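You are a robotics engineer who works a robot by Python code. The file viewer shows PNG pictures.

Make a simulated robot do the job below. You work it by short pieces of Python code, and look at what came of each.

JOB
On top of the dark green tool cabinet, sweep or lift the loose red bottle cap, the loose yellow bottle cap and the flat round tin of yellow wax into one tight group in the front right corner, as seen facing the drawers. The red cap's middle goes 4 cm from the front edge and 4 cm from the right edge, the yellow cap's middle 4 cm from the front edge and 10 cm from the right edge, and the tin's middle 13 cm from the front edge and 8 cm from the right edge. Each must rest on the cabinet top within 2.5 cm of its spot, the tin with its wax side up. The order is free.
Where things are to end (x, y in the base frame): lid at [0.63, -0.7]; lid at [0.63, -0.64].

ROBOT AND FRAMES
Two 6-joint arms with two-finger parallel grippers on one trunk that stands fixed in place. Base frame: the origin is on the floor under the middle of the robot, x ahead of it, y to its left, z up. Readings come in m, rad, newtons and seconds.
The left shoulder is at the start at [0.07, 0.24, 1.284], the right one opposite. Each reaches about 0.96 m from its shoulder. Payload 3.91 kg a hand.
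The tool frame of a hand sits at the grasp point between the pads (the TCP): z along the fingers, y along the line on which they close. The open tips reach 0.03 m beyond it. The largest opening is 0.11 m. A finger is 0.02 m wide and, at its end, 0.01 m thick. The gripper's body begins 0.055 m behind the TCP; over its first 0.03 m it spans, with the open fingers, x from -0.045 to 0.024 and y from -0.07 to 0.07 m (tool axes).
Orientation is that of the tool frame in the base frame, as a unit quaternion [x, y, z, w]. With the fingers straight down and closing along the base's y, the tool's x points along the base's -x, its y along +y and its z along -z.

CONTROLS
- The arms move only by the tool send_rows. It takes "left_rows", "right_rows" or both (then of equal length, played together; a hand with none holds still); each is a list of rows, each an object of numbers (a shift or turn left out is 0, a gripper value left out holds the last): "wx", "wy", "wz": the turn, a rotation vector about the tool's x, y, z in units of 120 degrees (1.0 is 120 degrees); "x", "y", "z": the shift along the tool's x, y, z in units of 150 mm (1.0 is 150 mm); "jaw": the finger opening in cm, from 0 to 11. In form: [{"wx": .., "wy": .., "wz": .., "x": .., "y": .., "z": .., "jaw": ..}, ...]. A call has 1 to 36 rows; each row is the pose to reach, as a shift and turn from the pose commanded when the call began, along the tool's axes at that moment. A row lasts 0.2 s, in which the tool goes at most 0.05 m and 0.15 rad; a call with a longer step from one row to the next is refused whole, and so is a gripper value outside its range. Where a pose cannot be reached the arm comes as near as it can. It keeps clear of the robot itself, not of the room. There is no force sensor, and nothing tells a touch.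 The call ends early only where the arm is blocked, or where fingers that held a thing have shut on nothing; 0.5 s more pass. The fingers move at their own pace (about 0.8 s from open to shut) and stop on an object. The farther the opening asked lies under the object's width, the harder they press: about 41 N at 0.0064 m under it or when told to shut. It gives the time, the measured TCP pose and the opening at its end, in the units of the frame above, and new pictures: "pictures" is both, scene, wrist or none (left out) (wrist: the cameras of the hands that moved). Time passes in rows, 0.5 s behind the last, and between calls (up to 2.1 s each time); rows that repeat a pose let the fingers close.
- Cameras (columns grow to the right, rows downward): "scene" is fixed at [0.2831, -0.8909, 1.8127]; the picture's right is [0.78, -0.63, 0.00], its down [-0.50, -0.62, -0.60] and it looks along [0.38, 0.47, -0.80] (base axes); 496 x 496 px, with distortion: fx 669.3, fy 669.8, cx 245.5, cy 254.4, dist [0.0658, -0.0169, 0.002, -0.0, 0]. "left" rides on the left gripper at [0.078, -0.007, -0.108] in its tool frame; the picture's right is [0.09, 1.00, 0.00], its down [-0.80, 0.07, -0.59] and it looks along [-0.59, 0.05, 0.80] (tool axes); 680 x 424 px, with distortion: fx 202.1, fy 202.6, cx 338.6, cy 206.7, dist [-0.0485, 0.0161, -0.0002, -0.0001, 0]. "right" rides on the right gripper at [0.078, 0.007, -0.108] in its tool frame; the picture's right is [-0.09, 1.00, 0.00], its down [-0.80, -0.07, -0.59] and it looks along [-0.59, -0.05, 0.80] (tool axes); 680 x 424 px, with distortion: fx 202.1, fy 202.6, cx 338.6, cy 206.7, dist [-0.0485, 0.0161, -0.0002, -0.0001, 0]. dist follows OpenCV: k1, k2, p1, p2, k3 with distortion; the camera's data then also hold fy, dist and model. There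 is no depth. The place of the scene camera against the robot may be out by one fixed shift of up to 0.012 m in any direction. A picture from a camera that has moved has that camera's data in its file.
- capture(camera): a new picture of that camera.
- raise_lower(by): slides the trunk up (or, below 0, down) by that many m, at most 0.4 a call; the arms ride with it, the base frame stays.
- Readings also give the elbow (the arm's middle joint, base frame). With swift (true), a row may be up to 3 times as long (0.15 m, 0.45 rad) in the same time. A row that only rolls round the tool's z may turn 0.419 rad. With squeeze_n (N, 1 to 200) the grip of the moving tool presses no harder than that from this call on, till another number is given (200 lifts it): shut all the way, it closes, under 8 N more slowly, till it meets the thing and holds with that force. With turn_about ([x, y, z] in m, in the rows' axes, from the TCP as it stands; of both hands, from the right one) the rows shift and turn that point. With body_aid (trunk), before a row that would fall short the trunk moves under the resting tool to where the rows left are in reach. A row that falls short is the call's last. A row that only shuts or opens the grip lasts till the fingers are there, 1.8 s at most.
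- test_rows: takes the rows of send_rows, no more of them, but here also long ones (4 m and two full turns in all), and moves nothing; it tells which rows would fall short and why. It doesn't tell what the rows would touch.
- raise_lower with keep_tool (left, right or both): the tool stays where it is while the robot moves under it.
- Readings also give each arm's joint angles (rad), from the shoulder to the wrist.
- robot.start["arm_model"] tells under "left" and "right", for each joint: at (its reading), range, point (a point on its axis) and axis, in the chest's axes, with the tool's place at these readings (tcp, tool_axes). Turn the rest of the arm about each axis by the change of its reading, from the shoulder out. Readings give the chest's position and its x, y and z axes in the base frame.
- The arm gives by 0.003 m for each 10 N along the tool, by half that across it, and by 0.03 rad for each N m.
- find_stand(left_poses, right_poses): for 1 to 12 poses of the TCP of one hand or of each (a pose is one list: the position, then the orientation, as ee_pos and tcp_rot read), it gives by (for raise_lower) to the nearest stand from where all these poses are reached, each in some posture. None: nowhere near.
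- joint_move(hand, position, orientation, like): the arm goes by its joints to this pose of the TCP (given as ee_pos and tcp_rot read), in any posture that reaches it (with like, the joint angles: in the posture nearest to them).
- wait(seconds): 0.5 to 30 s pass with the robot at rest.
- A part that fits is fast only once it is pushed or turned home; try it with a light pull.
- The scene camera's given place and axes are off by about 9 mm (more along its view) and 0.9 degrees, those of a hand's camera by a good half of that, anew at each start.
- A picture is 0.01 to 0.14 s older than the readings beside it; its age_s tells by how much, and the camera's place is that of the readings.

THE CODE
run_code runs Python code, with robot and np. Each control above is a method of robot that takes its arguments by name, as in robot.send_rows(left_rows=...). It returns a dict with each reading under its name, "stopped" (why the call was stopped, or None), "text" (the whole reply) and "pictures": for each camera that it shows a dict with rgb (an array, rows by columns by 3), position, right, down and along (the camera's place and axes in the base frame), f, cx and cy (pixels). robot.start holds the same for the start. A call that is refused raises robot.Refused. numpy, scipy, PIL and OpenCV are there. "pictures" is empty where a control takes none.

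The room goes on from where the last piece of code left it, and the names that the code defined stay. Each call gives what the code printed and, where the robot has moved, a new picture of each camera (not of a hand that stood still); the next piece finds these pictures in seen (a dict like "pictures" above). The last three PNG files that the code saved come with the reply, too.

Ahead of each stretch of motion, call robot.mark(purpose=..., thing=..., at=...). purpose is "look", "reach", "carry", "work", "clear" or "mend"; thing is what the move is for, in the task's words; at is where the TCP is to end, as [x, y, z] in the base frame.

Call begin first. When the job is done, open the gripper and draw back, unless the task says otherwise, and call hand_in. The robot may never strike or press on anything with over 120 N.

Request:
begin()

```text
The code runs in /workdir/runs/start0.
t: 0.0
left_ee_pos: [0.3414, 0.3392, 1.1605]
left_tcp_rot: [0.0, 1.0, 0.001, 0.0]
left_finger_gap: 0.1099
left_joint angles: [-0.124, 2.361, 0.0, 2.47, -1.115, 0.888, -2.353]
left_elbow: [0.1263, 0.5271, 1.5728]
right_ee_pos: [0.3668, -0.4668, 1.2486]
right_tcp_rot: [0.0, 1.0, 0.0, 0.001]
right_finger_gap: 0.1101
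right_joint angles: [0.407, 1.691, 0.0, 2.155, 1.899, -1.843, 0.604]
right_elbow: [0.0693, -0.6467, 1.3386]
trunk travel left (down, up): [-0.779, 0.161]
chest position: [0.0013, 0.0003, 1.2825]
chest axes: [[1.0, 0.0, -0.0016], [0.0, 1.0, 0.0005], [0.0016, -0.0005, 1.0]]
at 0 s; pictures: scene, right, left
```

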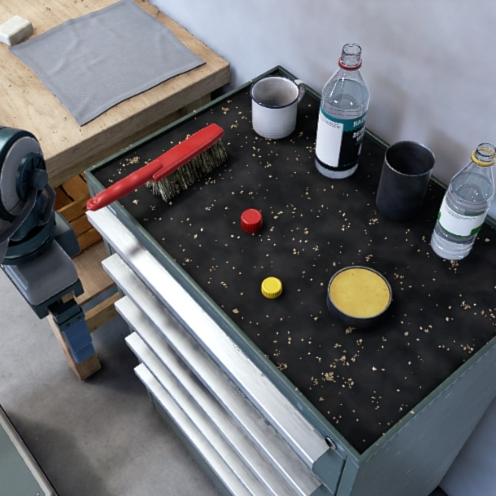

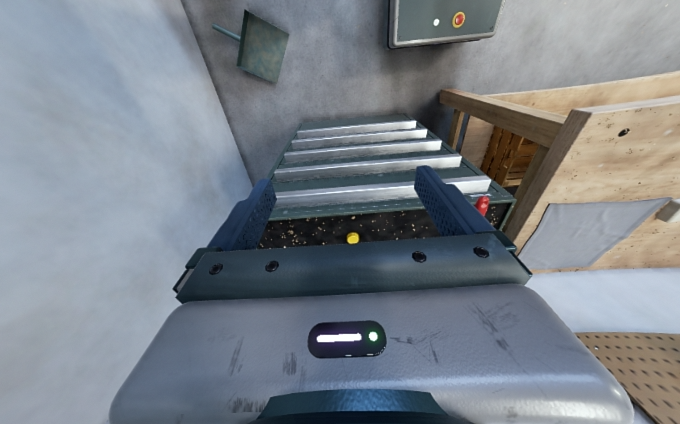

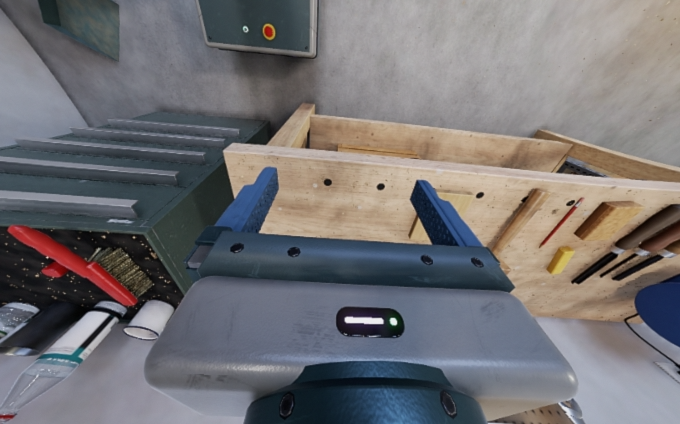

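```python
import json, cv2
from PIL import Image
s=robot.start
for k,v in s.items():
    if k not in('pictures','text'): print(k, v)
for c,p in s['pictures'].items():
    print(c,{k:(v if k!='rgb' else v.shape) for k,v in p.items()})
P0=s['pictures']
Image.fromarray(P0['scene']['rgb']).resize((1488,1488),Image.LANCZOS).save('a.png')
Image.fromarray(P0['right']['rgb'][80:280,220:560]).resize((1360,800),Image.LANCZOS).save('b.png')
Image.fromarray(P0['left']['rgb'][90:424,0:300]).resize((1200,1336),Image.LANCZOS).save('c.png')
```

```text
stopped None
t 0.0
left_ee_pos [0.3414, 0.3392, 1.1605]
left_tcp_rot [0.0, 1.0, 0.001, 0.0]
left_finger_gap 0.1099
left_joint angles [-0.124, 2.361, 0.0, 2.47, -1.115, 0.888, -2.353]
left_elbow [0.1263, 0.5271, 1.5728]
right_ee_pos [0.3668, -0.4668, 1.2486]
right_tcp_rot [0.0, 1.0, 0.0, 0.001]
right_finger_gap 0.1101
right_joint angles [0.407, 1.691, 0.0, 2.155, 1.899, -1.843, 0.604]
right_elbow [0.0693, -0.6467, 1.3386]
trunk travel left (down, up) [-0.779, 0.161]
chest position [0.0013, 0.0003, 1.2825]
chest axes [[1.0, 0.0, -0.0016], [0.0, 1.0, 0.0005], [0.0016, -0.0005, 1.0]]
arm_model {'left': {'at': [-0.12339, 2.36161, 0.0, 2.47016, -1.11579, 0.88907, -2.35323], 'range': [[-1.15192, 2.96706], [-0.40143, 2.56563], [0.0, 0.0], [0.03491, 2.51327], [-2.86234, 2.86234], [-2.00713, 2.00713], [-3.00197, 3.00197]], 'point': [[0.0679, 0.1665, 0.0007], [0.0679, 0.2407, 0.0007], [0.0785, 0.3272, 0.0874], [0.1232, 0.5292, 0.2874], [0.2031, 0.4744, 0.222], [0.3378, 0.3396, 0.0683], [0.338, 0.3395, 0.0133]], 'axis': [[0.0, -1.0, 0.0005], [0.9926, -0.0001, -0.1214], [0.0, 0.0, 0.0], [-0.0854, 0.7106, -0.6984], [-0.55, 0.5509, 0.6277], [0.7087, 0.7055, 0.0018], [-0.0035, 0.001, 1.0]], 'slides': [False, False, False, False, False, False, False], 'tcp':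 [0.3384, 0.3394, -0.1217], 'tool_axes': [[-1.0, -0.0007, -0.0035], [-0.0007, 1.0, -0.001], [0.0035, -0.001, -1.0]]}, 'right': {'at': [0.40649, 1.69105, 0.0, 2.15531, 1.89805, -1.84237, 0.60458], 'range': [[-1.15192, 2.96706], [-0.40143, 2.56563], [0.0, 0.0], [0.03491, 2.51327], [-2.86234, 2.86234], [-2.00713, 2.00713], [-3.00197, 3.00197]], 'point': [[0.0679, -0.1651, 0.0009], [0.0679, -0.2393, 0.0009], [0.0621, -0.3614, 0.0145], [0.0668, -0.6463, 0.0542], [0.1673, -0.5998, 0.0915], [0.3611, -0.4656, 0.1576], [0.3613, -0.4657, 0.1026]], 'axis': [[0.0, -1.0, 0.0005], [-0.9179, -0.0002, -0.3968], [0.0, 0.0, 0.0], [-0.3939, 0.1205, 0.9112], [0.7918, 0.5479, 0.2699], [0.5686, -0.8226, 0.0018], [0.0024, -0.0006, -1.0]], 'slides': [False, False, False, False, False, False, False], 'tcp': [0.3616, -0.4657, -0.0324], 'tool_axes': [[-1.0, -0.0002, -0.0024], [-0.0002, 1.0, -0.0006], [0.0024, -0.0006, -1.0]]}}
scene {'position': array([ 0.2831, -0.8909,  1.8127]), 'right': array([ 0.7753, -0.6315,  0.    ]), 'down': array([-0.5044, -0.6192, -0.6019]), 'along': array([ 0.3801,  0.4666, -0.7986]), 'f': 669.3, 'cx': 245.5, 'cy': 254.4, 'fy': 669.8, 'dist': array([ 0.0658, -0.0169,  0.002 , -0.    ,  0.    ]), 'model': 'radial', 'age_s': 0.104, 'rgb': (496, 496, 3)}
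right {'position': array([ 0.2882, -0.4606,  1.3568]), 'right': array([8.980e-02, 9.959e-01, 8.000e-04]), 'down': array([ 0.8013, -0.0728,  0.5939]), 'along': array([ 0.5915, -0.0527, -0.8045]), 'f': 202.1, 'cx': 338.6, 'cy': 206.7, 'fy': 202.6, 'dist': array([-0.0485,  0.0161, -0.0002, -0.0001,  0.    ]), 'model': 'radial', 'age_s': 0.045, 'rgb': (424, 680, 3)}
left {'position': array([0.2649, 0.3304, 1.2682]), 'right': array([-8.910e-02,  9.961e-01,  8.000e-04]), 'down': array([0.8003, 0.0711, 0.5952]), 'along': array([ 0.5929,  0.0536, -0.8035]), 'f': 202.1, 'cx': 338.6, 'cy': 206.7, 'fy': 202.6, 'dist': array([-0.0485,  0.0161, -0.0002, -0.0001,  0.    ]), 'model': 'radial', 'age_s': 0.049, 'rgb': (424, 680, 3)}
at 0 s; pictures: a.png, b.png, c.png
```

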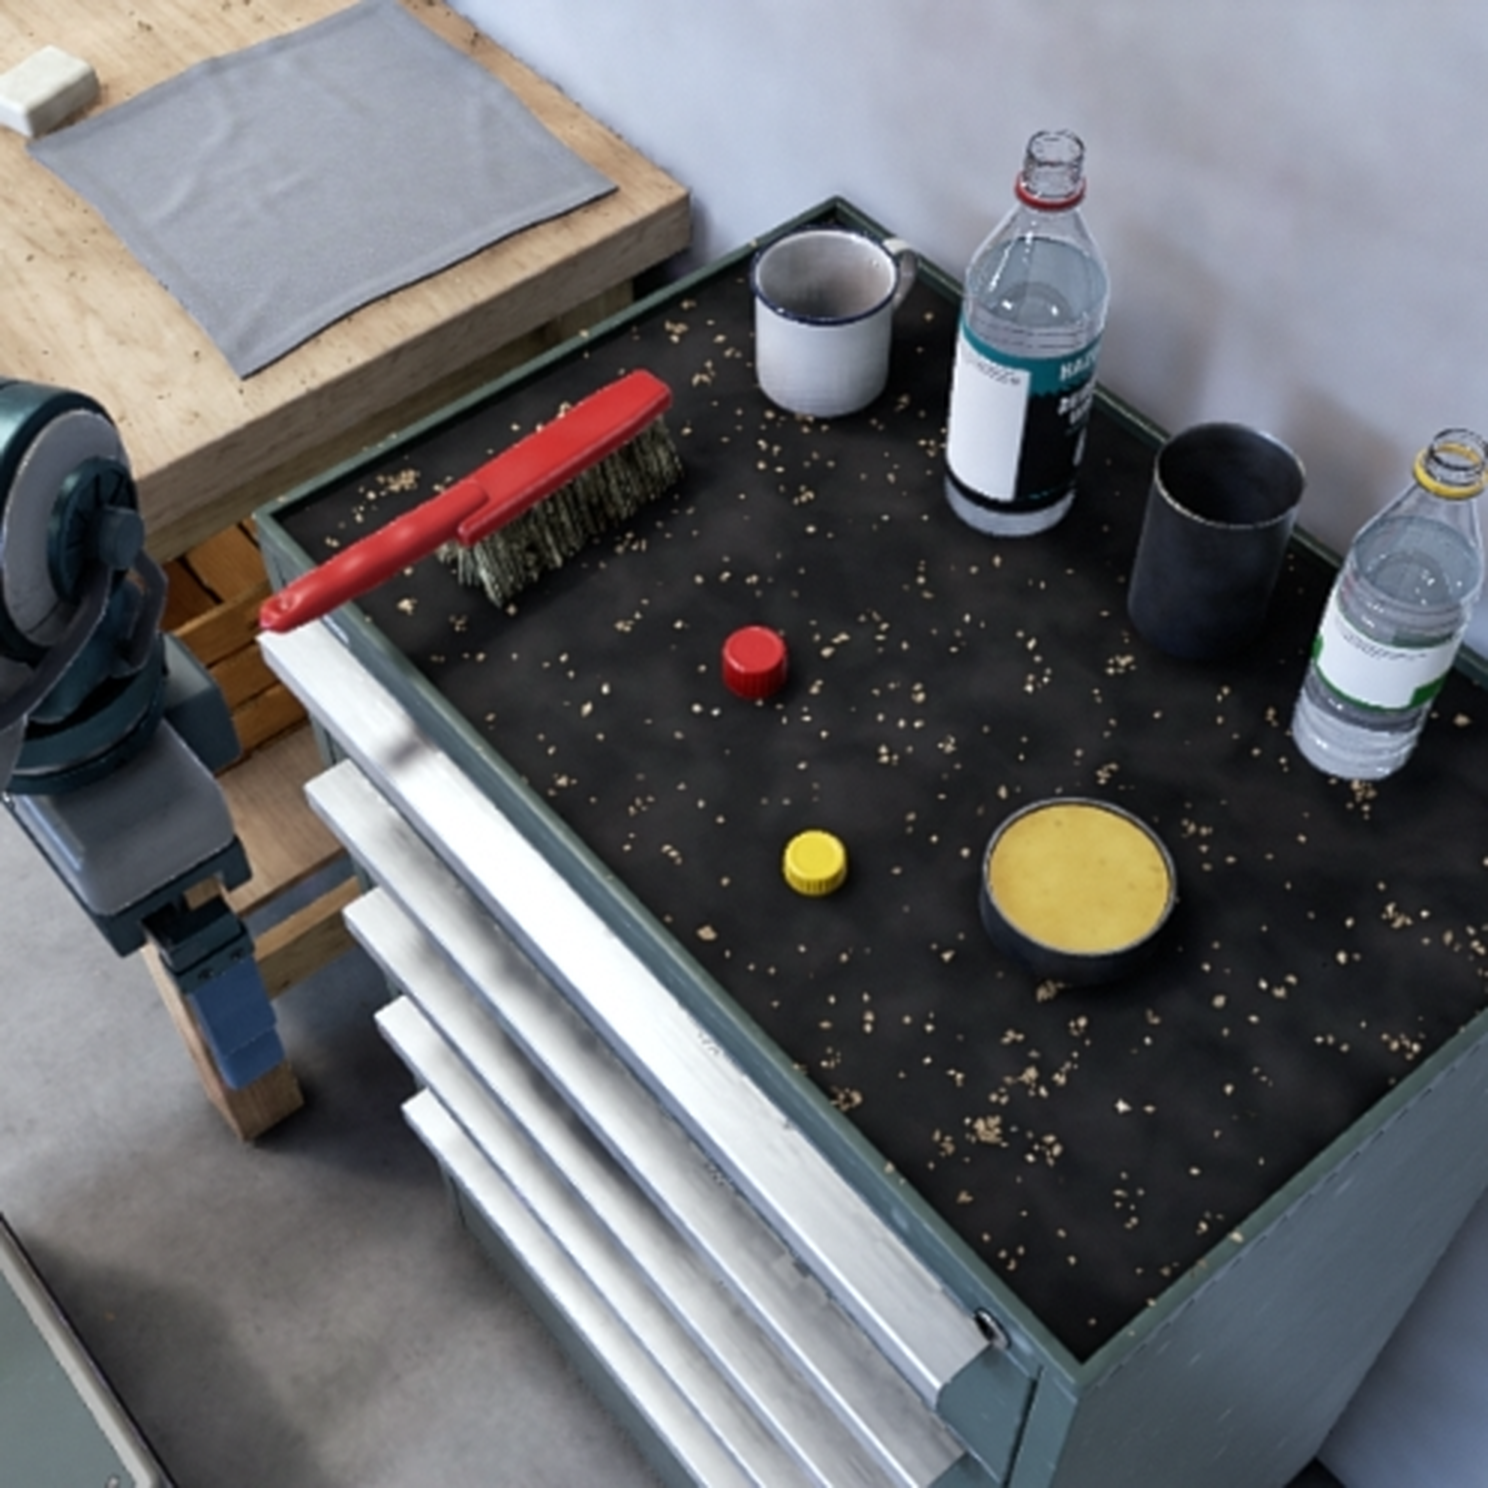

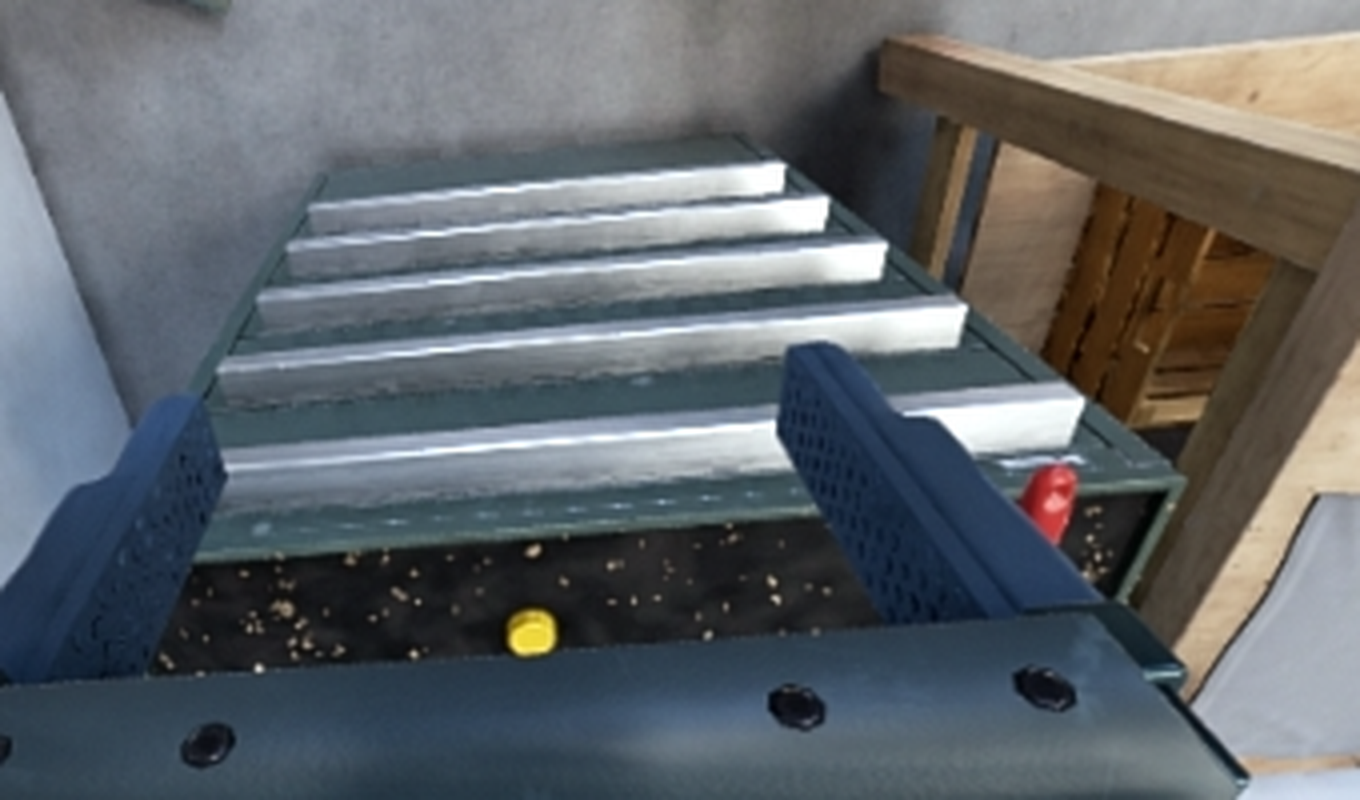

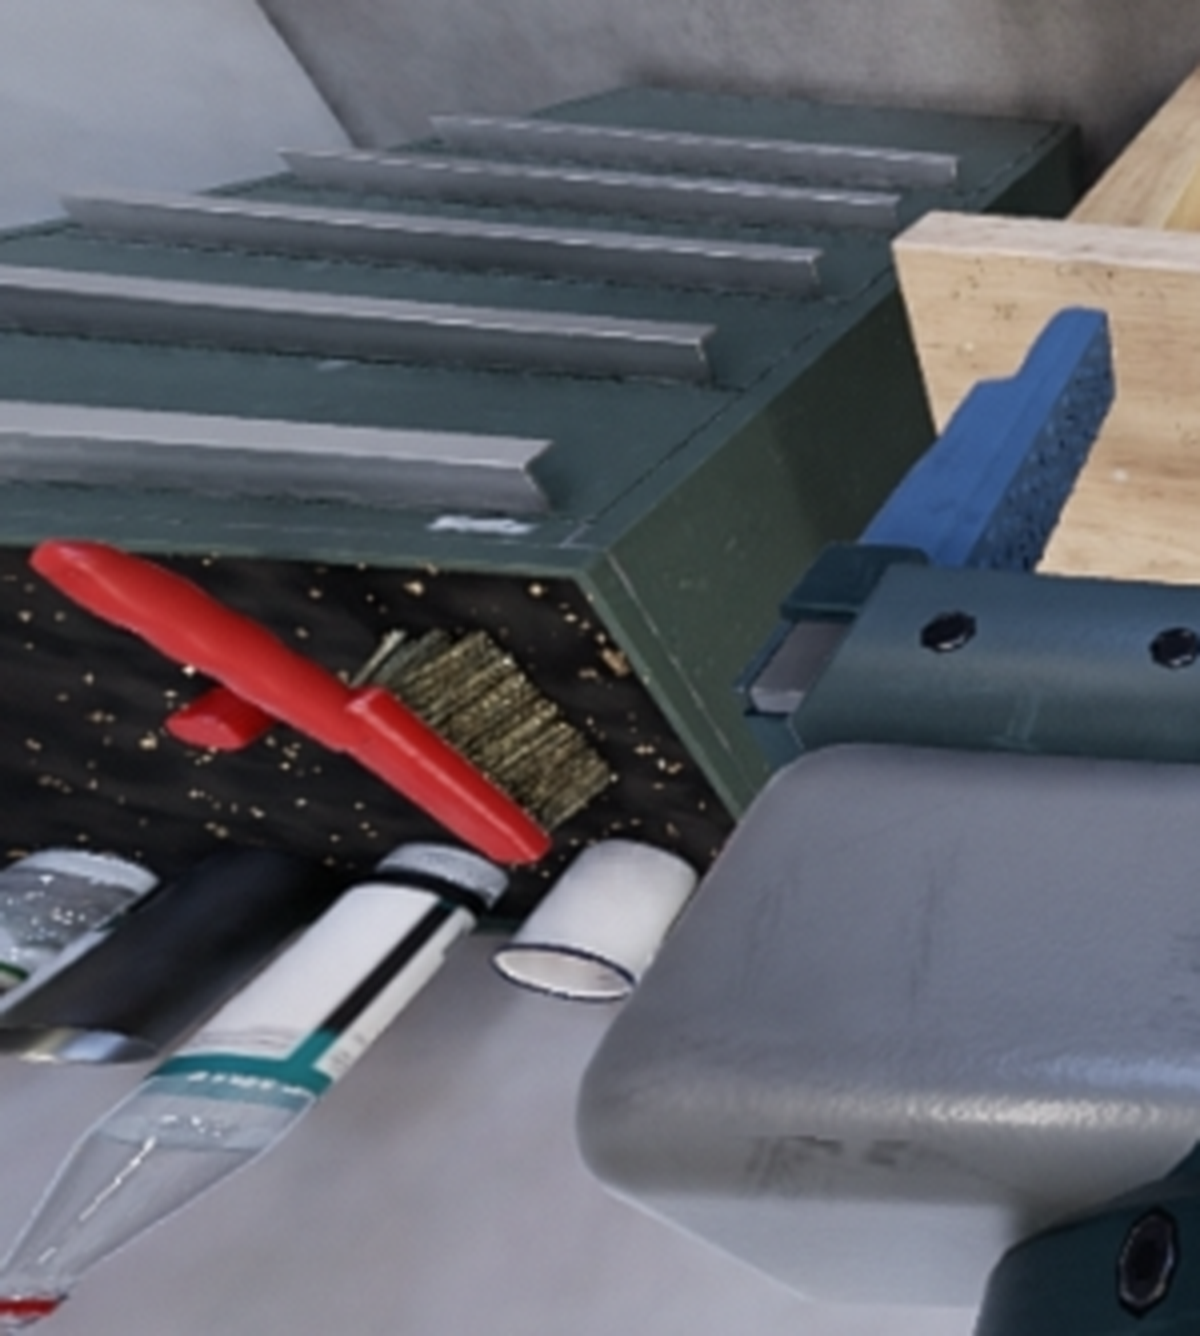

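```python
from scipy.spatial.transform import Rotation as R
np.set_printoptions(precision=4,suppress=True)
def Kd(p): return np.array([[p['f'],0,p['cx']],[0,p['fy'],p['cy']],[0,0,1.]]),np.array(p['dist'],float)
def Rm(p):
    M=np.stack([p['right'],p['down'],p['along']],1); u,_,vt=np.linalg.svd(M); return u@vt
def ray(p,uv):
    K,d=Kd(p)
    n=cv2.undistortPointsIter(np.array(uv,float).reshape(1,1,2),K,d,None,None,(3,100,1e-9)).ravel()
    v=Rm(p)@np.array([n[0],n[1],1]); return np.array(p['position']),v/np.linalg.norm(v)
def proj(p,X):
    K,d=Kd(p); X=(np.atleast_2d(X)-p['position'])@Rm(p)
    return cv2.projectPoints(X,np.zeros(3),np.zeros(3),K,d)[0].reshape(-1,2)
def onz(p,uv,z):
    o,v=ray(p,uv); return o+v*(z-o[2])/v[2]
def tri(*a):
    A=np.zeros((3,3));b=np.zeros(3);rs=[ray(p,uv) for p,uv in a]
    for o,v in rs:
        M=np.eye(3)-np.outer(v,v);A+=M;b+=M@o
    X=np.linalg.solve(A,b)
    return X,[round(float(np.linalg.norm(np.cross(X-o,v))),4) for o,v in rs]
S=lambda U,V:(P0['scene'],((U+.5)/3-.5,(V+.5)/3-.5))
B=lambda U,V:(P0['right'],((U+.5)/4-.5+220,(V+.5)/4-.5+80))
C=lambda U,V:(P0['left'],((U+.5)/4-.5,(V+.5)/4-.5+90))
print('yellow top',tri(S(815,855),B(532,637)))
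print('FL corner',tri(S(255,514),B(1184,479),C(603,556)))
print('FL corner sb',tri(S(255,514),B(1184,479)))
print('FL corner sc',tri(S(255,514),C(603,556)))
print('crumb',tri(S(707,933),B(533,550)))
print('crumb',tri(S(988,1130),B(283,608)))
print('crumb',tri(S(1123,1107),B(259,667)))
print('crumb',tri(S(947,956),B(414,654)))
print('crumb',tri(S(587,709),B(772,581)))
print('red top',tri(S(755,650),C(205,730)))
for z in (.95,.97,.98,1.0):
    print(z,[onz(*S(*q),z) for q in [(255,514),(1081,1384),(838,197),(1487,1025)]])
```

```text
yellow top (array([ 0.6851, -0.4606,  0.9632]), [0.0045, 0.0045])
FL corner (array([ 0.5946, -0.0552,  0.9522]), [0.0082, 0.0083, 0.0012])
FL corner sb (array([ 0.5804, -0.0808,  0.978 ]), [0.0066, 0.0066])
FL corner sc (array([ 0.5941, -0.0578,  0.9474]), [0.0036, 0.0036])
crumb (array([ 0.6181, -0.4562,  0.951 ]), [0.005, 0.005])
crumb (array([ 0.6513, -0.6271,  0.9543]), [0.0044, 0.0044])
crumb (array([ 0.709 , -0.6586,  0.9533]), [0.0037, 0.0037])
crumb (array([ 0.7007, -0.5447,  0.9562]), [0.0052, 0.0052])
crumb (array([ 0.6555, -0.3016,  0.9549]), [0.0063, 0.0063])
red top (array([ 0.744 , -0.3423,  0.9711]), [0.0031, 0.0031])
0.95 [array([ 0.5896, -0.0631,  0.95  ]), array([ 0.597 , -0.7413,  0.95  ]), array([ 1.0516, -0.0556,  0.95  ]), array([ 0.8761, -0.7393,  0.95  ])]
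0.97 [array([ 0.5825, -0.0823,  0.97  ]), array([ 0.5897, -0.7447,  0.97  ]), array([ 1.0338, -0.075 ,  0.97  ]), array([ 0.8623, -0.7428,  0.97  ])]
0.98 [array([ 0.5789, -0.0919,  0.98  ]), array([ 0.5861, -0.7465,  0.98  ]), array([ 1.0249, -0.0847,  0.98  ]), array([ 0.8555, -0.7446,  0.98  ])]
1.0 [array([ 0.5718, -0.1111,  1.    ]), array([ 0.5788, -0.7499,  1.    ]), array([ 1.0071, -0.104 ,  1.    ]), array([ 0.8417, -0.7481,  1.    ])]
at 0 s; pictures: none, as the robot has not moved
```

```python
ims=[robot.capture(camera='scene') for _ in range(6)]
sc0=np.mean([i['pictures']['scene']['rgb'] for i in ims],0)
def crop(im,x0,y0,x1,y1,k,name,g=1.0):
    a=(np.clip(im[y0:y1,x0:x1]/255.,0,1)**g*255).astype(np.uint8)
    Image.fromarray(a).resize(((x1-x0)*k,(y1-y0)*k),Image.BICUBIC).save(name)
crop(sc0,220,195,310,310,10,'a.png',.7)
crop(sc0,310,250,410,345,12,'b.png',.5)
crop(sc0,290,330,496,496,6,'c.png',.7)
```

```text
at 0 s; pictures: a.png, b.png, c.png
```

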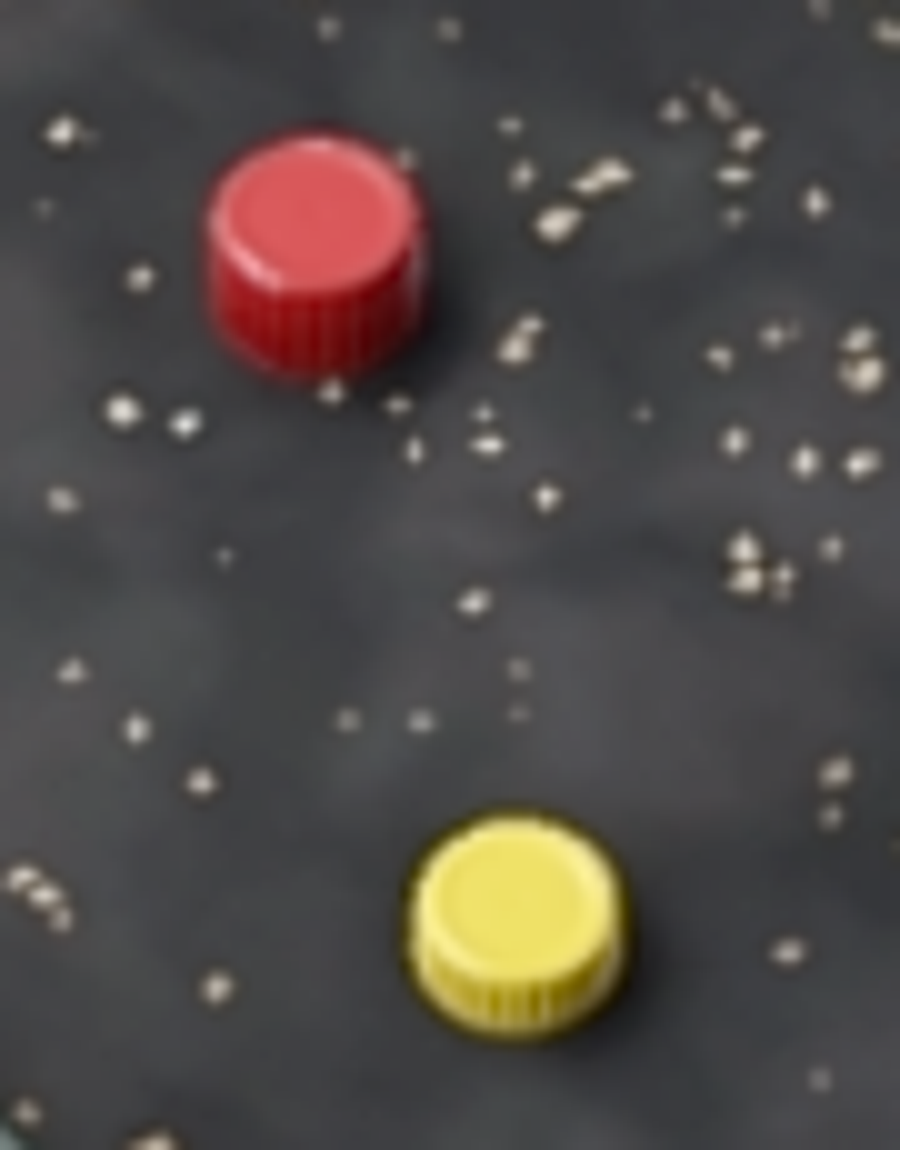

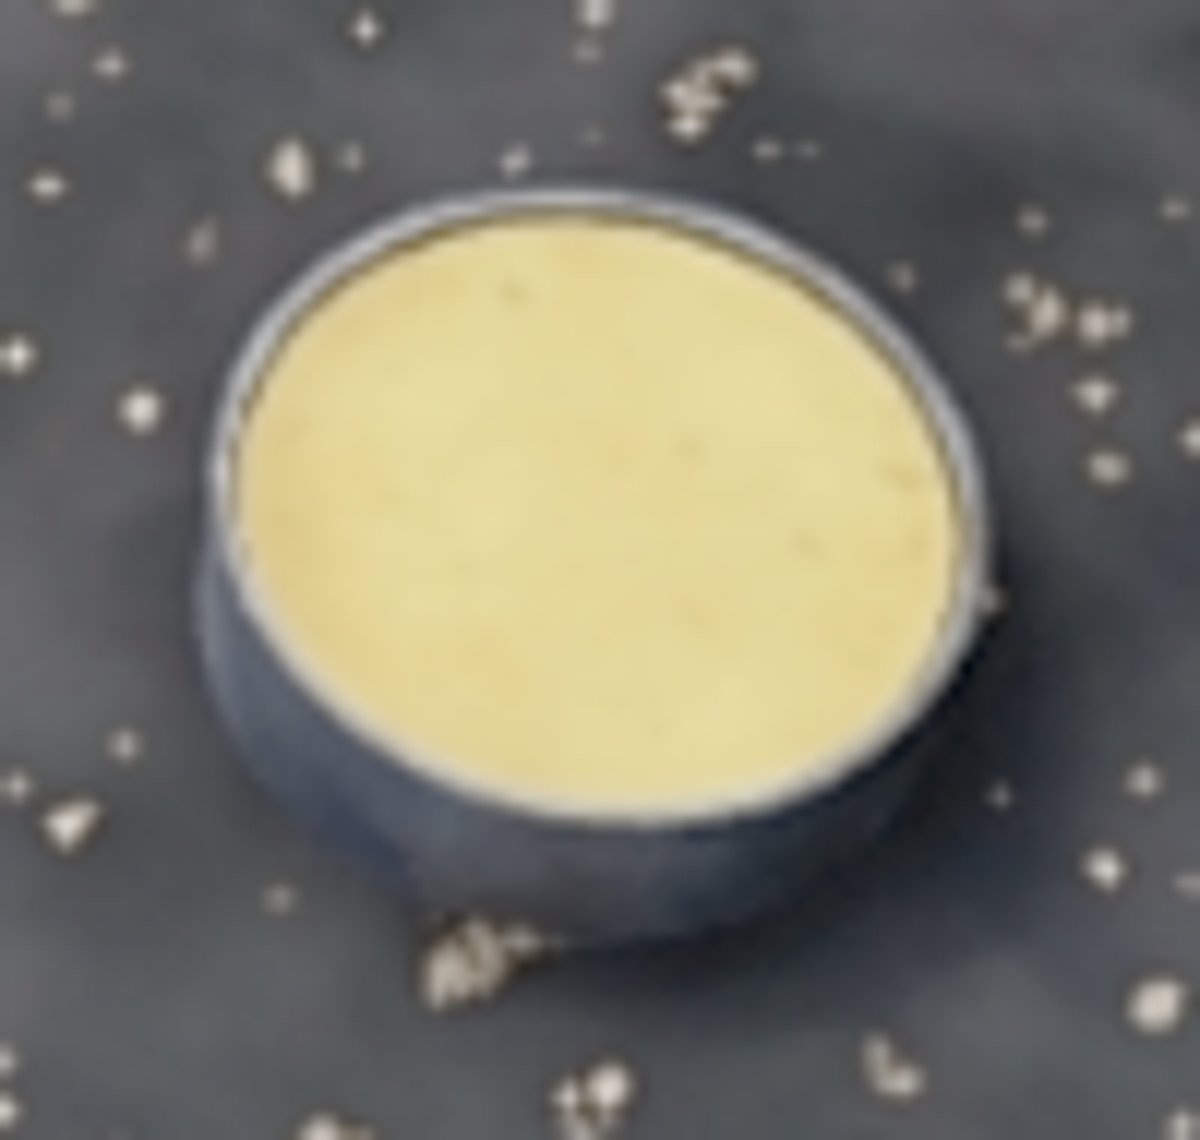

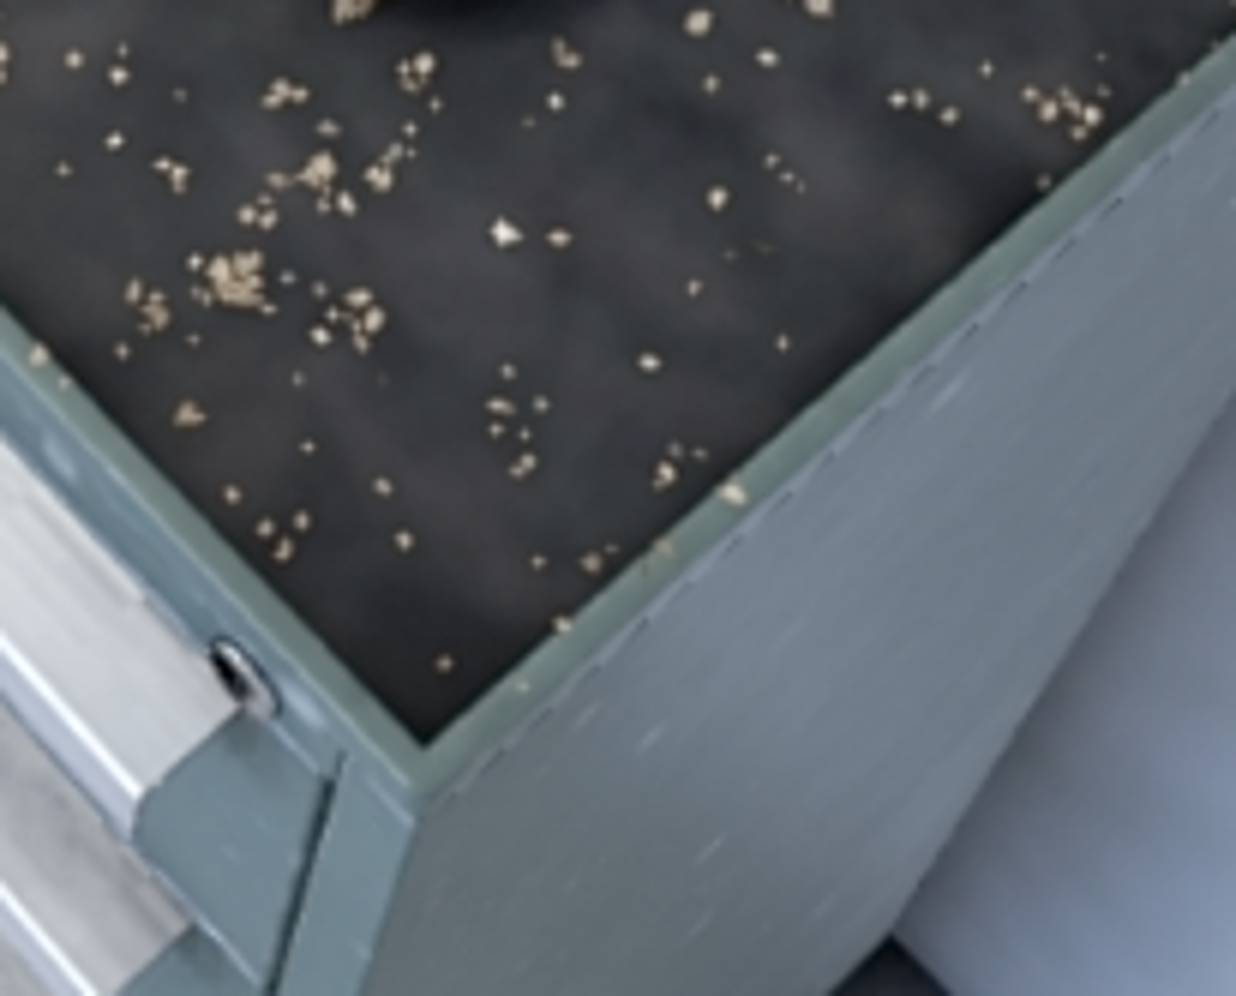

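```python
ps=P0['scene']
def cp(x0,y0,k): return lambda U,V:((U+.5)/k-.5+x0,(V+.5)/k-.5+y0)
def circ(pts):
    pts=np.array(pts)[:,:2];A=np.c_[2*pts,np.ones(len(pts))];s_=np.linalg.lstsq(A,(pts**2).sum(1),rcond=None)[0]
    return s_[:2],2*np.sqrt(s_[2]+s_[:2]@s_[:2])
a=cp(220,195,10);b=cp(310,250,12)
Z=0.95
for nm,f,top,bot,hs in [('red',a,[(208,220),(315,133),(422,215),(315,300)],(315,382),(.018,.021,.024)),('yel',a,[(413,905),(515,816),(622,905),(517,992)],(517,1037),(.010,.012,.015)),('tin',b,[(208,480),(570,187),(985,530),(630,826),(320,272),(880,750)],(590,945),(.02,.025,.03))]:
    for h in hs:
        c,d=circ([onz(ps,f(*q),Z+h) for q in top]); print(nm,h,c,round(d,4),'bottom d',2*np.linalg.norm(onz(ps,f(*bot),Z)[:2]-c))
for nm,q in [('bottle1',(1010,495)),('cup',(1195,605)),('bottle2',(1355,730))]: print(nm,onz(*S(*q),Z))
down=[0,1,0,0]
for p in [(0.744,-0.342,0.985),(0.744,-0.342,1.06),(0.685,-0.46,0.985),(0.785,-0.565,0.985),(0.785,-0.565,1.05),(0.72,-0.66,0.985),(0.72,-0.66,1.06),(0.63,-0.70,0.985)]:
    r=robot.find_stand(right_poses=[list(p)+down]); print(p,r['text'])
```

```text
red 0.018 [ 0.7422 -0.3418] 0.0357 bottom d 0.04146637466610169
red 0.021 [ 0.7406 -0.3437] 0.0356 bottom d 0.03638278212571536
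red 0.024 [ 0.7389 -0.3457] 0.0355 bottom d 0.03129937485265435
yel 0.01 [ 0.6827 -0.4633] 0.0325 bottom d 0.03605837064025625
yel 0.012 [ 0.6817 -0.4643] 0.0324 bottom d 0.033318132912317465
yel 0.015 [ 0.6803 -0.4658] 0.0323 bottom d 0.029209524065936982
tin 0.02 [ 0.7737 -0.5608] 0.0963 bottom d 0.10603996684912419
tin 0.025 [ 0.7708 -0.5628] 0.0958 bottom d 0.09921304698437271
tin 0.03 [ 0.7679 -0.5647] 0.0952 bottom d 0.09241456733248735
bottle1 [ 0.947  -0.3335  0.95  ]
cup [ 0.9678 -0.4634  0.95  ]
bottle2 [ 0.9679 -0.5799  0.95  ]
(0.744, -0.342, 0.985) by: 0.0
(0.744, -0.342, 1.06) by: 0.1
(0.685, -0.46, 0.985) by: 0.0
(0.785, -0.565, 0.985) by: None
(0.785, -0.565, 1.05) by: None
(0.72, -0.66, 0.985) by: None
(0.72, -0.66, 1.06) by: None
(0.63, -0.7, 0.985) by: -0.1
at 0 s; pictures: scene
```

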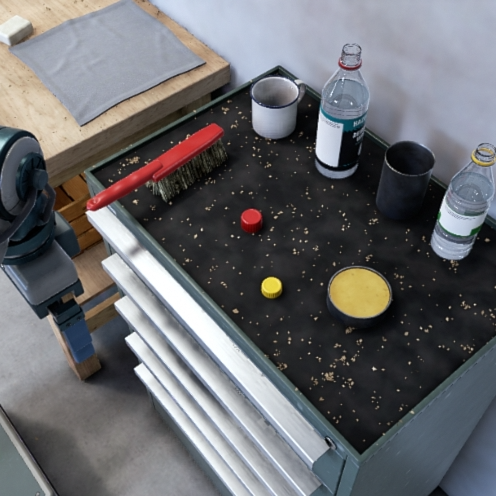

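```python
from scipy.optimize import least_squares
from scipy.spatial.transform import Slerp
AM=robot.start['arm_model']['right']; chest=np.array(s['chest position']); CA=np.array(s['chest axes']).T
def fk(q):
    Rr=np.eye(3);t=np.zeros(3)
    for i in range(7):
        ax=np.array(AM['axis'][i]); 
        if not ax.any(): continue
        Ri=R.from_rotvec(ax/np.linalg.norm(ax)*(q[i]-AM['at'][i])).as_matrix();p=np.array(AM['point'][i])
        t=t+Rr@(p-Ri@p);Rr=Rr@Ri
    return chest+CA@(Rr@np.array(AM['tcp'])+t), R.from_matrix(CA@Rr@np.array(AM['tool_axes']).T)
def ik(p,rot,q0):
    idx=[0,1,3,4,5,6]
    def f(x):
        q=np.zeros(7);q[idx]=x;pp,rr=fk(q);return np.r_[pp-p,0.3*(rr*rot.inv()).as_rotvec()]
    r=least_squares(f,np.array(q0)[idx]);q=np.zeros(7);q[idx]=r.x;return q,np.linalg.norm(r.fun)
def ori(yaw,lean): return R.from_euler('z',yaw,degrees=True)*R.from_euler('y',-lean,degrees=True)*R.from_quat([0,1,0,0])
print(ori(0,20).as_matrix())
q0=s['right_joint angles']
for nm,p,yl in [('red',(0.74,-0.343,0.985),[(0,0),(0,10),(-10,15)]),('red up',(0.72,-0.343,1.07),[(0,10),(-10,15)]),('redT',(0.625,-0.70,0.985),[(0,10),(0,15),(-10,15),(-30,12)]),('yel',(0.68,-0.463,0.985),[(0,10),(-10,15)]),('yelT',(0.625,-0.64,0.985),[(0,10),(-10,15)]),('tin',(0.76,-0.56,0.985),[(-30,20),(-30,25),(-20,25)]),('tinT',(0.712,-0.656,0.985),[(-30,20),(-30,25),(-20,25)])]:
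    for y,l in yl:
        q,e=ik(np.array(p),ori(y,l),q0);print(nm,y,l,q,round(e,4))
crop(sc0,75,140,135,200,16,'a.png',.6)
crop(sc0,240,55,320,110,14,'b.png',.6)
crop(P0['right']['rgb'],180,150,540,300,4,'c.png',.7)
```

```text
[[-0.9397  0.      0.342 ]
 [ 0.      1.      0.    ]
 [-0.342   0.     -0.9397]]
red 0 0 [ 0.9178  0.1721  0.      1.0466  0.1132 -1.9691 -0.0932] 0.0
red 0 10 [ 0.8264  0.1889  0.      1.2148  0.157  -1.8717 -0.0687] 0.0
red -10 15 [ 0.7828  0.1816  0.      1.2903  0.1158 -1.8164  0.1057] 0.0
red up 0 10 [ 0.8936  0.2061  0.      1.3494  0.1766 -2.0723 -0.0513] 0.0
red up -10 15 [ 0.8549  0.1989  0.      1.4212  0.1328 -2.0186  0.1143] 0.0
redT 0 10 [ 0.771   0.8042  0.      0.9342  0.6431 -1.6815 -0.4455] 0.0
redT 0 15 [ 0.7014  0.8385  0.      1.0046  0.7389 -1.6053 -0.4107] 0.0
redT -10 15 [ 0.6878  0.8338  0.      1.0347  0.698  -1.5997 -0.2213] 0.0
redT -30 12 [ 0.7253  0.7983  0.      1.0175  0.5696 -1.6568  0.1146] 0.0
yel 0 10 [ 0.7103  0.4524  0.      1.3379  0.4078 -1.8946 -0.1067] 0.0
yel -10 15 [ 0.6641  0.4583  0.      1.4107  0.388  -1.8287  0.0836] 0.0
yelT 0 10 [ 0.6705  0.7721  0.      1.1513  0.6734 -1.7496 -0.293 ] 0.0
yelT -10 15 [ 0.602   0.7992  0.      1.2348  0.7018 -1.662  -0.0755] 0.0
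tin -30 20 [ 0.909   0.4658  0.      0.9254  0.2134 -1.5353  0.2254] 0.0
tin -30 25 [ 0.8514  0.472   0.      1.0119  0.211  -1.481   0.2517] 0.0
tin -20 25 [ 0.8442  0.4952  0.      1.0119  0.3066 -1.4653  0.0755] 0.0
tinT -30 20 [ 0.8659  0.6329  0.      0.8973  0.3648 -1.4972  0.1258] 0.0
tinT -30 25 [-1.2322  2.4945  0.      0.9865  2.803  -0.4413  0.1364] 0.0
tinT -20 25 [-1.2341  2.4737  0.      0.9733  2.9883 -0.4524 -0.2107] 0.0
at 0 s; pictures: a.png, b.png, c.png
```

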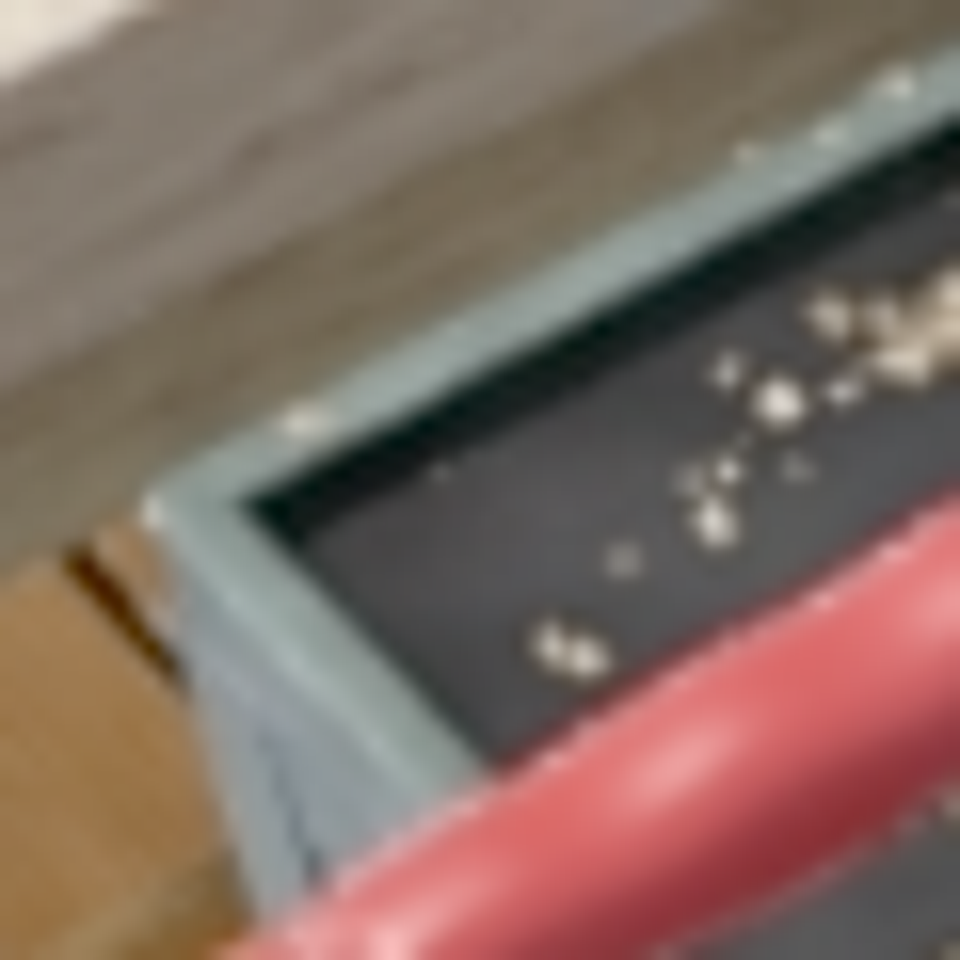

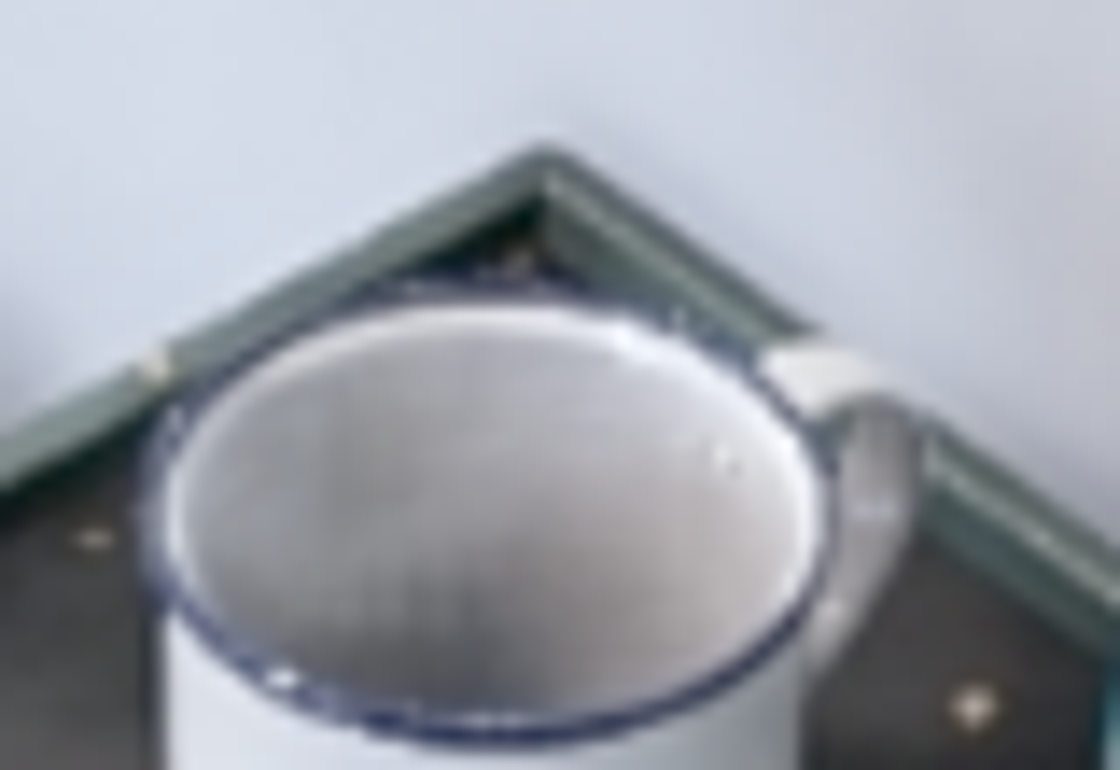

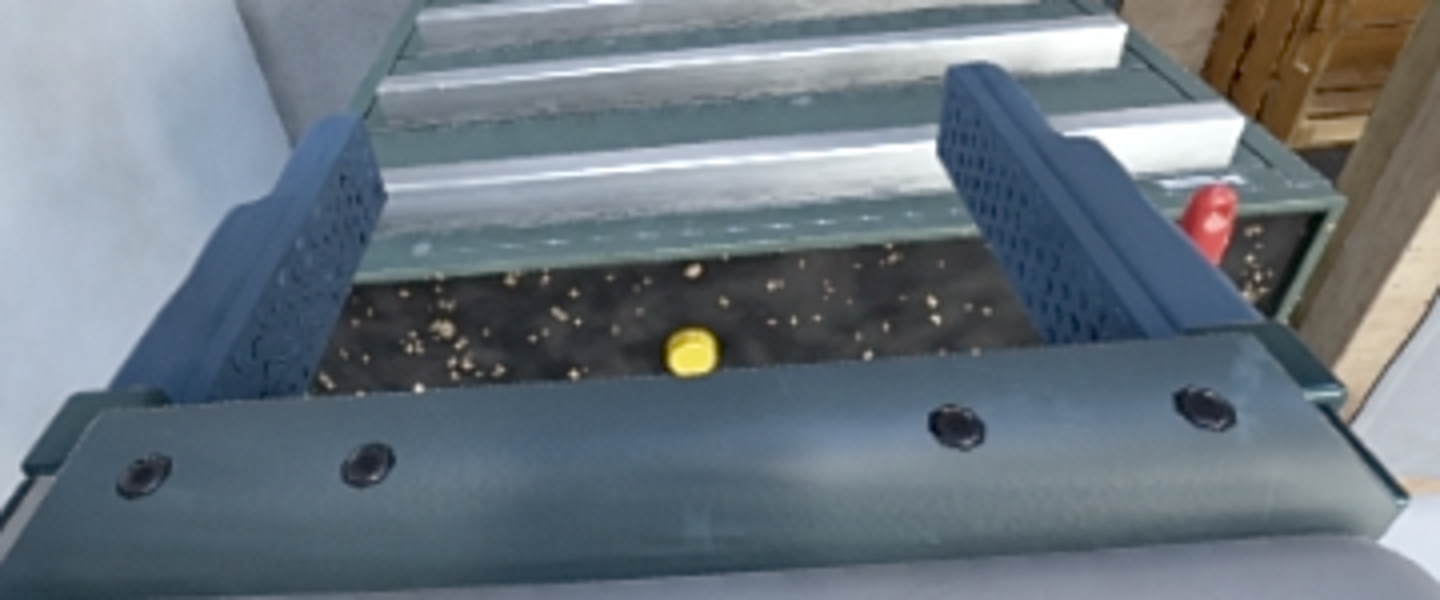

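```python
print('brush tip',tri(S(268,618),B(1058,470),C(50,552)), tri(S(660,385),C(520,855)))
cur={'p':np.array(s['right_ee_pos']),'r':R.from_quat(s['right_tcp_rot']),'jaw':11.0,'q':s['right_joint angles']}
def bez(ctrl,n=200):
    t=np.linspace(0,1,n)[:,None];pts=[np.array(c,float)[None] for c in ctrl]
    while len(pts)>1: pts=[(1-t)*a+t*b for a,b in zip(pts[:-1],pts[1:])]
    return pts[0]
def plan(ctrl,rot,jaw=None,step=0.04,nmin=3,jspan=(0,0.8),rspan=(0,1)):
    P=bez([cur['p']]+list(ctrl));L=np.r_[0,np.cumsum(np.linalg.norm(np.diff(P,axis=0),axis=1))]
    ang=(rot*cur['r'].inv()).magnitude()
    n=int(max(nmin,np.ceil(1.5*L[-1]/step),np.ceil(1.5*ang/0.12/(rspan[1]-rspan[0]))))
    sl=Slerp([0,1],R.concatenate([cur['r'],rot]));out=[]
    jaw=cur['jaw'] if jaw is None else jaw
    for i in range(1,n+1):
        t=i/n;u=3*t*t-2*t**3
        p=np.array([np.interp(u*L[-1],L,P[:,k]) for k in range(3)])
        j=cur['jaw']+(jaw-cur['jaw'])*np.clip((t-jspan[0])/(jspan[1]-jspan[0]),0,1)
        out.append((p,sl(np.clip((u-rspan[0])/(rspan[1]-rspan[0]),0,1)),float(j)))
    return out
def rows(tr):
    o=[]
    for p,r,j in tr:
        d=cur['r'].inv().apply(p-cur['p'])/0.15;w=(cur['r'].inv()*r).as_rotvec()/np.radians(120)
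        o.append(dict(x=float(d[0]),y=float(d[1]),z=float(d[2]),wx=float(w[0]),wy=float(w[1]),wz=float(w[2]),jaw=round(j,2)))
    return o
def check(tr,verbose=False):
    q=cur['q'];Q=[]
    for p,r,j in tr:
        q,e=ik(p,r,q);Q.append(np.r_[q,e])
        if verbose: print(p,q,round(e,4))
    Q=np.array(Q);print('min',Q.min(0),'\nmax',Q.max(0))
    print(robot.test_rows(right_rows=rows(tr))['text'])
log=[]
def go(tr,**k):
    global chest
    r=robot.send_rows(right_rows=rows(tr),pictures='both',**k)
    cur.update(p=tr[-1][0],r=tr[-1][1],jaw=tr[-1][2],q=r['right_joint angles']);chest=np.array(r['chest position'])
    print('stopped',r['stopped'],'t',r['t'],'pos',r['right_ee_pos'],'err',np.array(r['right_ee_pos'])-cur['p'],'rot err',(R.from_quat(r['right_tcp_rot'])*cur['r'].inv()).as_rotvec(),'gap',r['right_finger_gap'],'q',cur['q'],'chest',chest)
    log.append(r);return r
pre=np.array([0.708,-0.343,1.04])
tr=plan([(0.60,-0.40,1.15),pre],ori(-5,18),jaw=7,step=0.045,rspan=(0,.8))
check(tr,True)
```

```text
brush tip (array([ 0.5353, -0.191 ,  1.0206]), [0.0072, 0.0051, 0.003]) (array([ 0.8136, -0.1698,  1.0053]), [0.0053, 0.0053])
[ 0.3716 -0.4654  1.2466] [ 0.3158  1.7979  0.      2.1414  1.9262 -1.7111  0.5617] 0.0
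[ 0.385  -0.4616  1.2408] [ 0.2113  1.9118  0.      2.1299  1.9585 -1.5573  0.5287] 0.0
[ 0.4056 -0.4555  1.2317] [ 0.0873  2.0386  0.      2.1105  1.9996 -1.3773  0.4979] 0.0
[ 0.432  -0.4476  1.2197] [-0.0429  2.1663  0.      2.0825  2.0496 -1.1917  0.4719] 0.0
[ 0.4627 -0.4381  1.205 ] [-0.1726  2.29    0.      2.0457  2.11   -1.0122  0.4493] 0.0
[ 0.4962 -0.4274  1.188 ] [-0.2978  2.4062  0.      1.9999  2.1813 -0.8473  0.4273] 0.0
[ 0.531  -0.4157  1.1692] [-0.416   2.5127  0.      1.9462  2.263  -0.7022  0.4031] 0.0
[ 0.5658 -0.4035  1.1489] [-0.526   2.6076  0.      1.886   2.3529 -0.5797  0.3753] 0.0
[ 0.5991 -0.3911  1.1278] [-0.6269  2.6899  0.      1.8217  2.447  -0.4798  0.3442] 0.0
[ 0.6296 -0.379   1.1067] [-0.7179  2.7592  0.      1.7563  2.539  -0.401   0.3123] 0.0
[ 0.6562 -0.3678  1.0864] [-0.7996  2.8171  0.      1.6872  2.6401 -0.3534  0.2639] 0.0
[ 0.678  -0.3579  1.0682] [-0.8713  2.8637  0.      1.6126  2.7534 -0.3483  0.1909] 0.0
[ 0.6943 -0.35    1.0535] [-0.9264  2.8964  0.      1.5526  2.83   -0.3496  0.1439] 0.0
[ 0.7045 -0.3449  1.0436] [-0.9619  2.9161  0.      1.5129  2.8737 -0.3525  0.1187] 0.0
[ 0.708 -0.343  1.04 ] [-0.9745  2.9228  0.      1.4986  2.8882 -0.3538  0.1107] 0.0
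min [-0.9745  1.7979  0.      1.4986  1.9262 -1.7111  0.1107  0.    ] 
max [ 0.3158  2.9228  0.      2.1414  2.8882 -0.3483  0.5617  0.    ]
right hand would fall short: row 8, 9, 10, 11, 12, 13, 14, 15 (row 8: joint 2 at its end (1 is at the shoulder); short by 0.018 m and 0.017 rad; another posture of the arm reaches the last pose; with body_aid the robot looks for a place from which the rows are in reach)
at 0 s; pictures: scene
```

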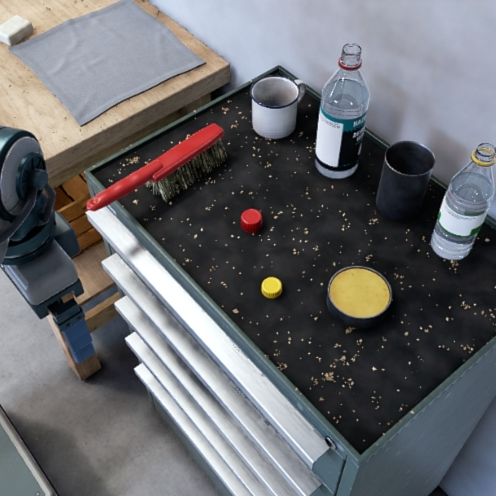

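```python
pre=np.array([0.705,-0.343,1.06]);rp=ori(-5,20)
qg,e=ik(pre,rp,[0.8,0.2,0,1.3,0.15,-1.9,0]);print(qg,e)
for t in np.linspace(0,1,13):
    q=np.array(q0)*(1-t)+qg*t;p,r=fk(q);print(round(t,2),p,r.as_matrix()[:,2],r.as_matrix()[:,1])
```

```text
[ 0.7692  0.2253  0.      1.542   0.1904 -1.9635  0.0626] 1.6607977872685067e-08
0.0 [ 0.3627 -0.4654  1.2495] [ 0.0003  0.0005 -1.    ] [-0.0008  1.      0.0005]
0.08 [ 0.3967 -0.4808  1.2378] [ 0.1005  0.013  -0.9948] [-0.0045  0.9999  0.0126]
0.17 [ 0.4304 -0.4936  1.2247] [ 0.1879  0.0223 -0.9819] [0.0006 0.9997 0.0228]
0.25 [ 0.4635 -0.5031  1.21  ] [ 0.261   0.0277 -0.965 ] [0.0127 0.9994 0.0321]
0.33 [ 0.4959 -0.5087  1.1936] [ 0.3192  0.0293 -0.9472] [0.0297 0.9987 0.0409]
0.42 [ 0.5276 -0.5096  1.1756] [ 0.3628  0.0275 -0.9315] [0.0494 0.9976 0.0487]
0.5 [ 0.5584 -0.505   1.1565] [ 0.3922  0.0233 -0.9196] [0.0694 0.9961 0.0548]
0.58 [ 0.5881 -0.4943  1.1368] [ 0.4084  0.0174 -0.9126] [0.0877 0.9944 0.0582]
0.67 [ 0.6163 -0.4772  1.1174] [ 0.4126  0.0105 -0.9109] [0.1022 0.9931 0.0577]
0.75 [ 0.6426 -0.4533  1.099 ] [ 0.4062  0.0028 -0.9138] [0.1109 0.9925 0.0523]
0.83 [ 0.6666 -0.4227  1.0827] [ 0.3908 -0.006  -0.9205] [0.1122 0.9928 0.0412]
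0.92 [ 0.6876 -0.3858  1.0694] [ 0.3683 -0.0165 -0.9296] [0.1046 0.9942 0.0238]
1.0 [ 0.705 -0.343  1.06 ] [ 0.3407 -0.0298 -0.9397] [ 0.0872  0.9962 -0.    ]
at 0 s; pictures: none, as the robot has not moved
```

```python
robot.mark(purpose='reach',thing='red bottle cap',at=[0.735,-0.343,0.985])
r=robot.joint_move(hand='right',position=pre.tolist(),orientation=rp.as_quat().tolist(),like=qg.tolist())
print(r['text'])
cur.update(p=pre.copy(),r=rp,q=r['right_joint angles']);chest=np.array(r['chest position'])
c1=robot.capture(camera='right');print(c1['text']);W1=c1['pictures']['right'];r1=r
print({k:v for k,v in W1.items() if k!='rgb'})
crop(W1['rgb'],100,60,600,290,3,'a.png',.8)
```

```text
Traceback (most recent call last):
  File "code8", line 3, in <module>
    r=robot.joint_move(hand='right',position=pre.tolist(),orientation=rp.as_quat().tolist(),like=qg.tolist())
Refused: it found no way there; nothing moved
at 0 s; pictures: scene
```

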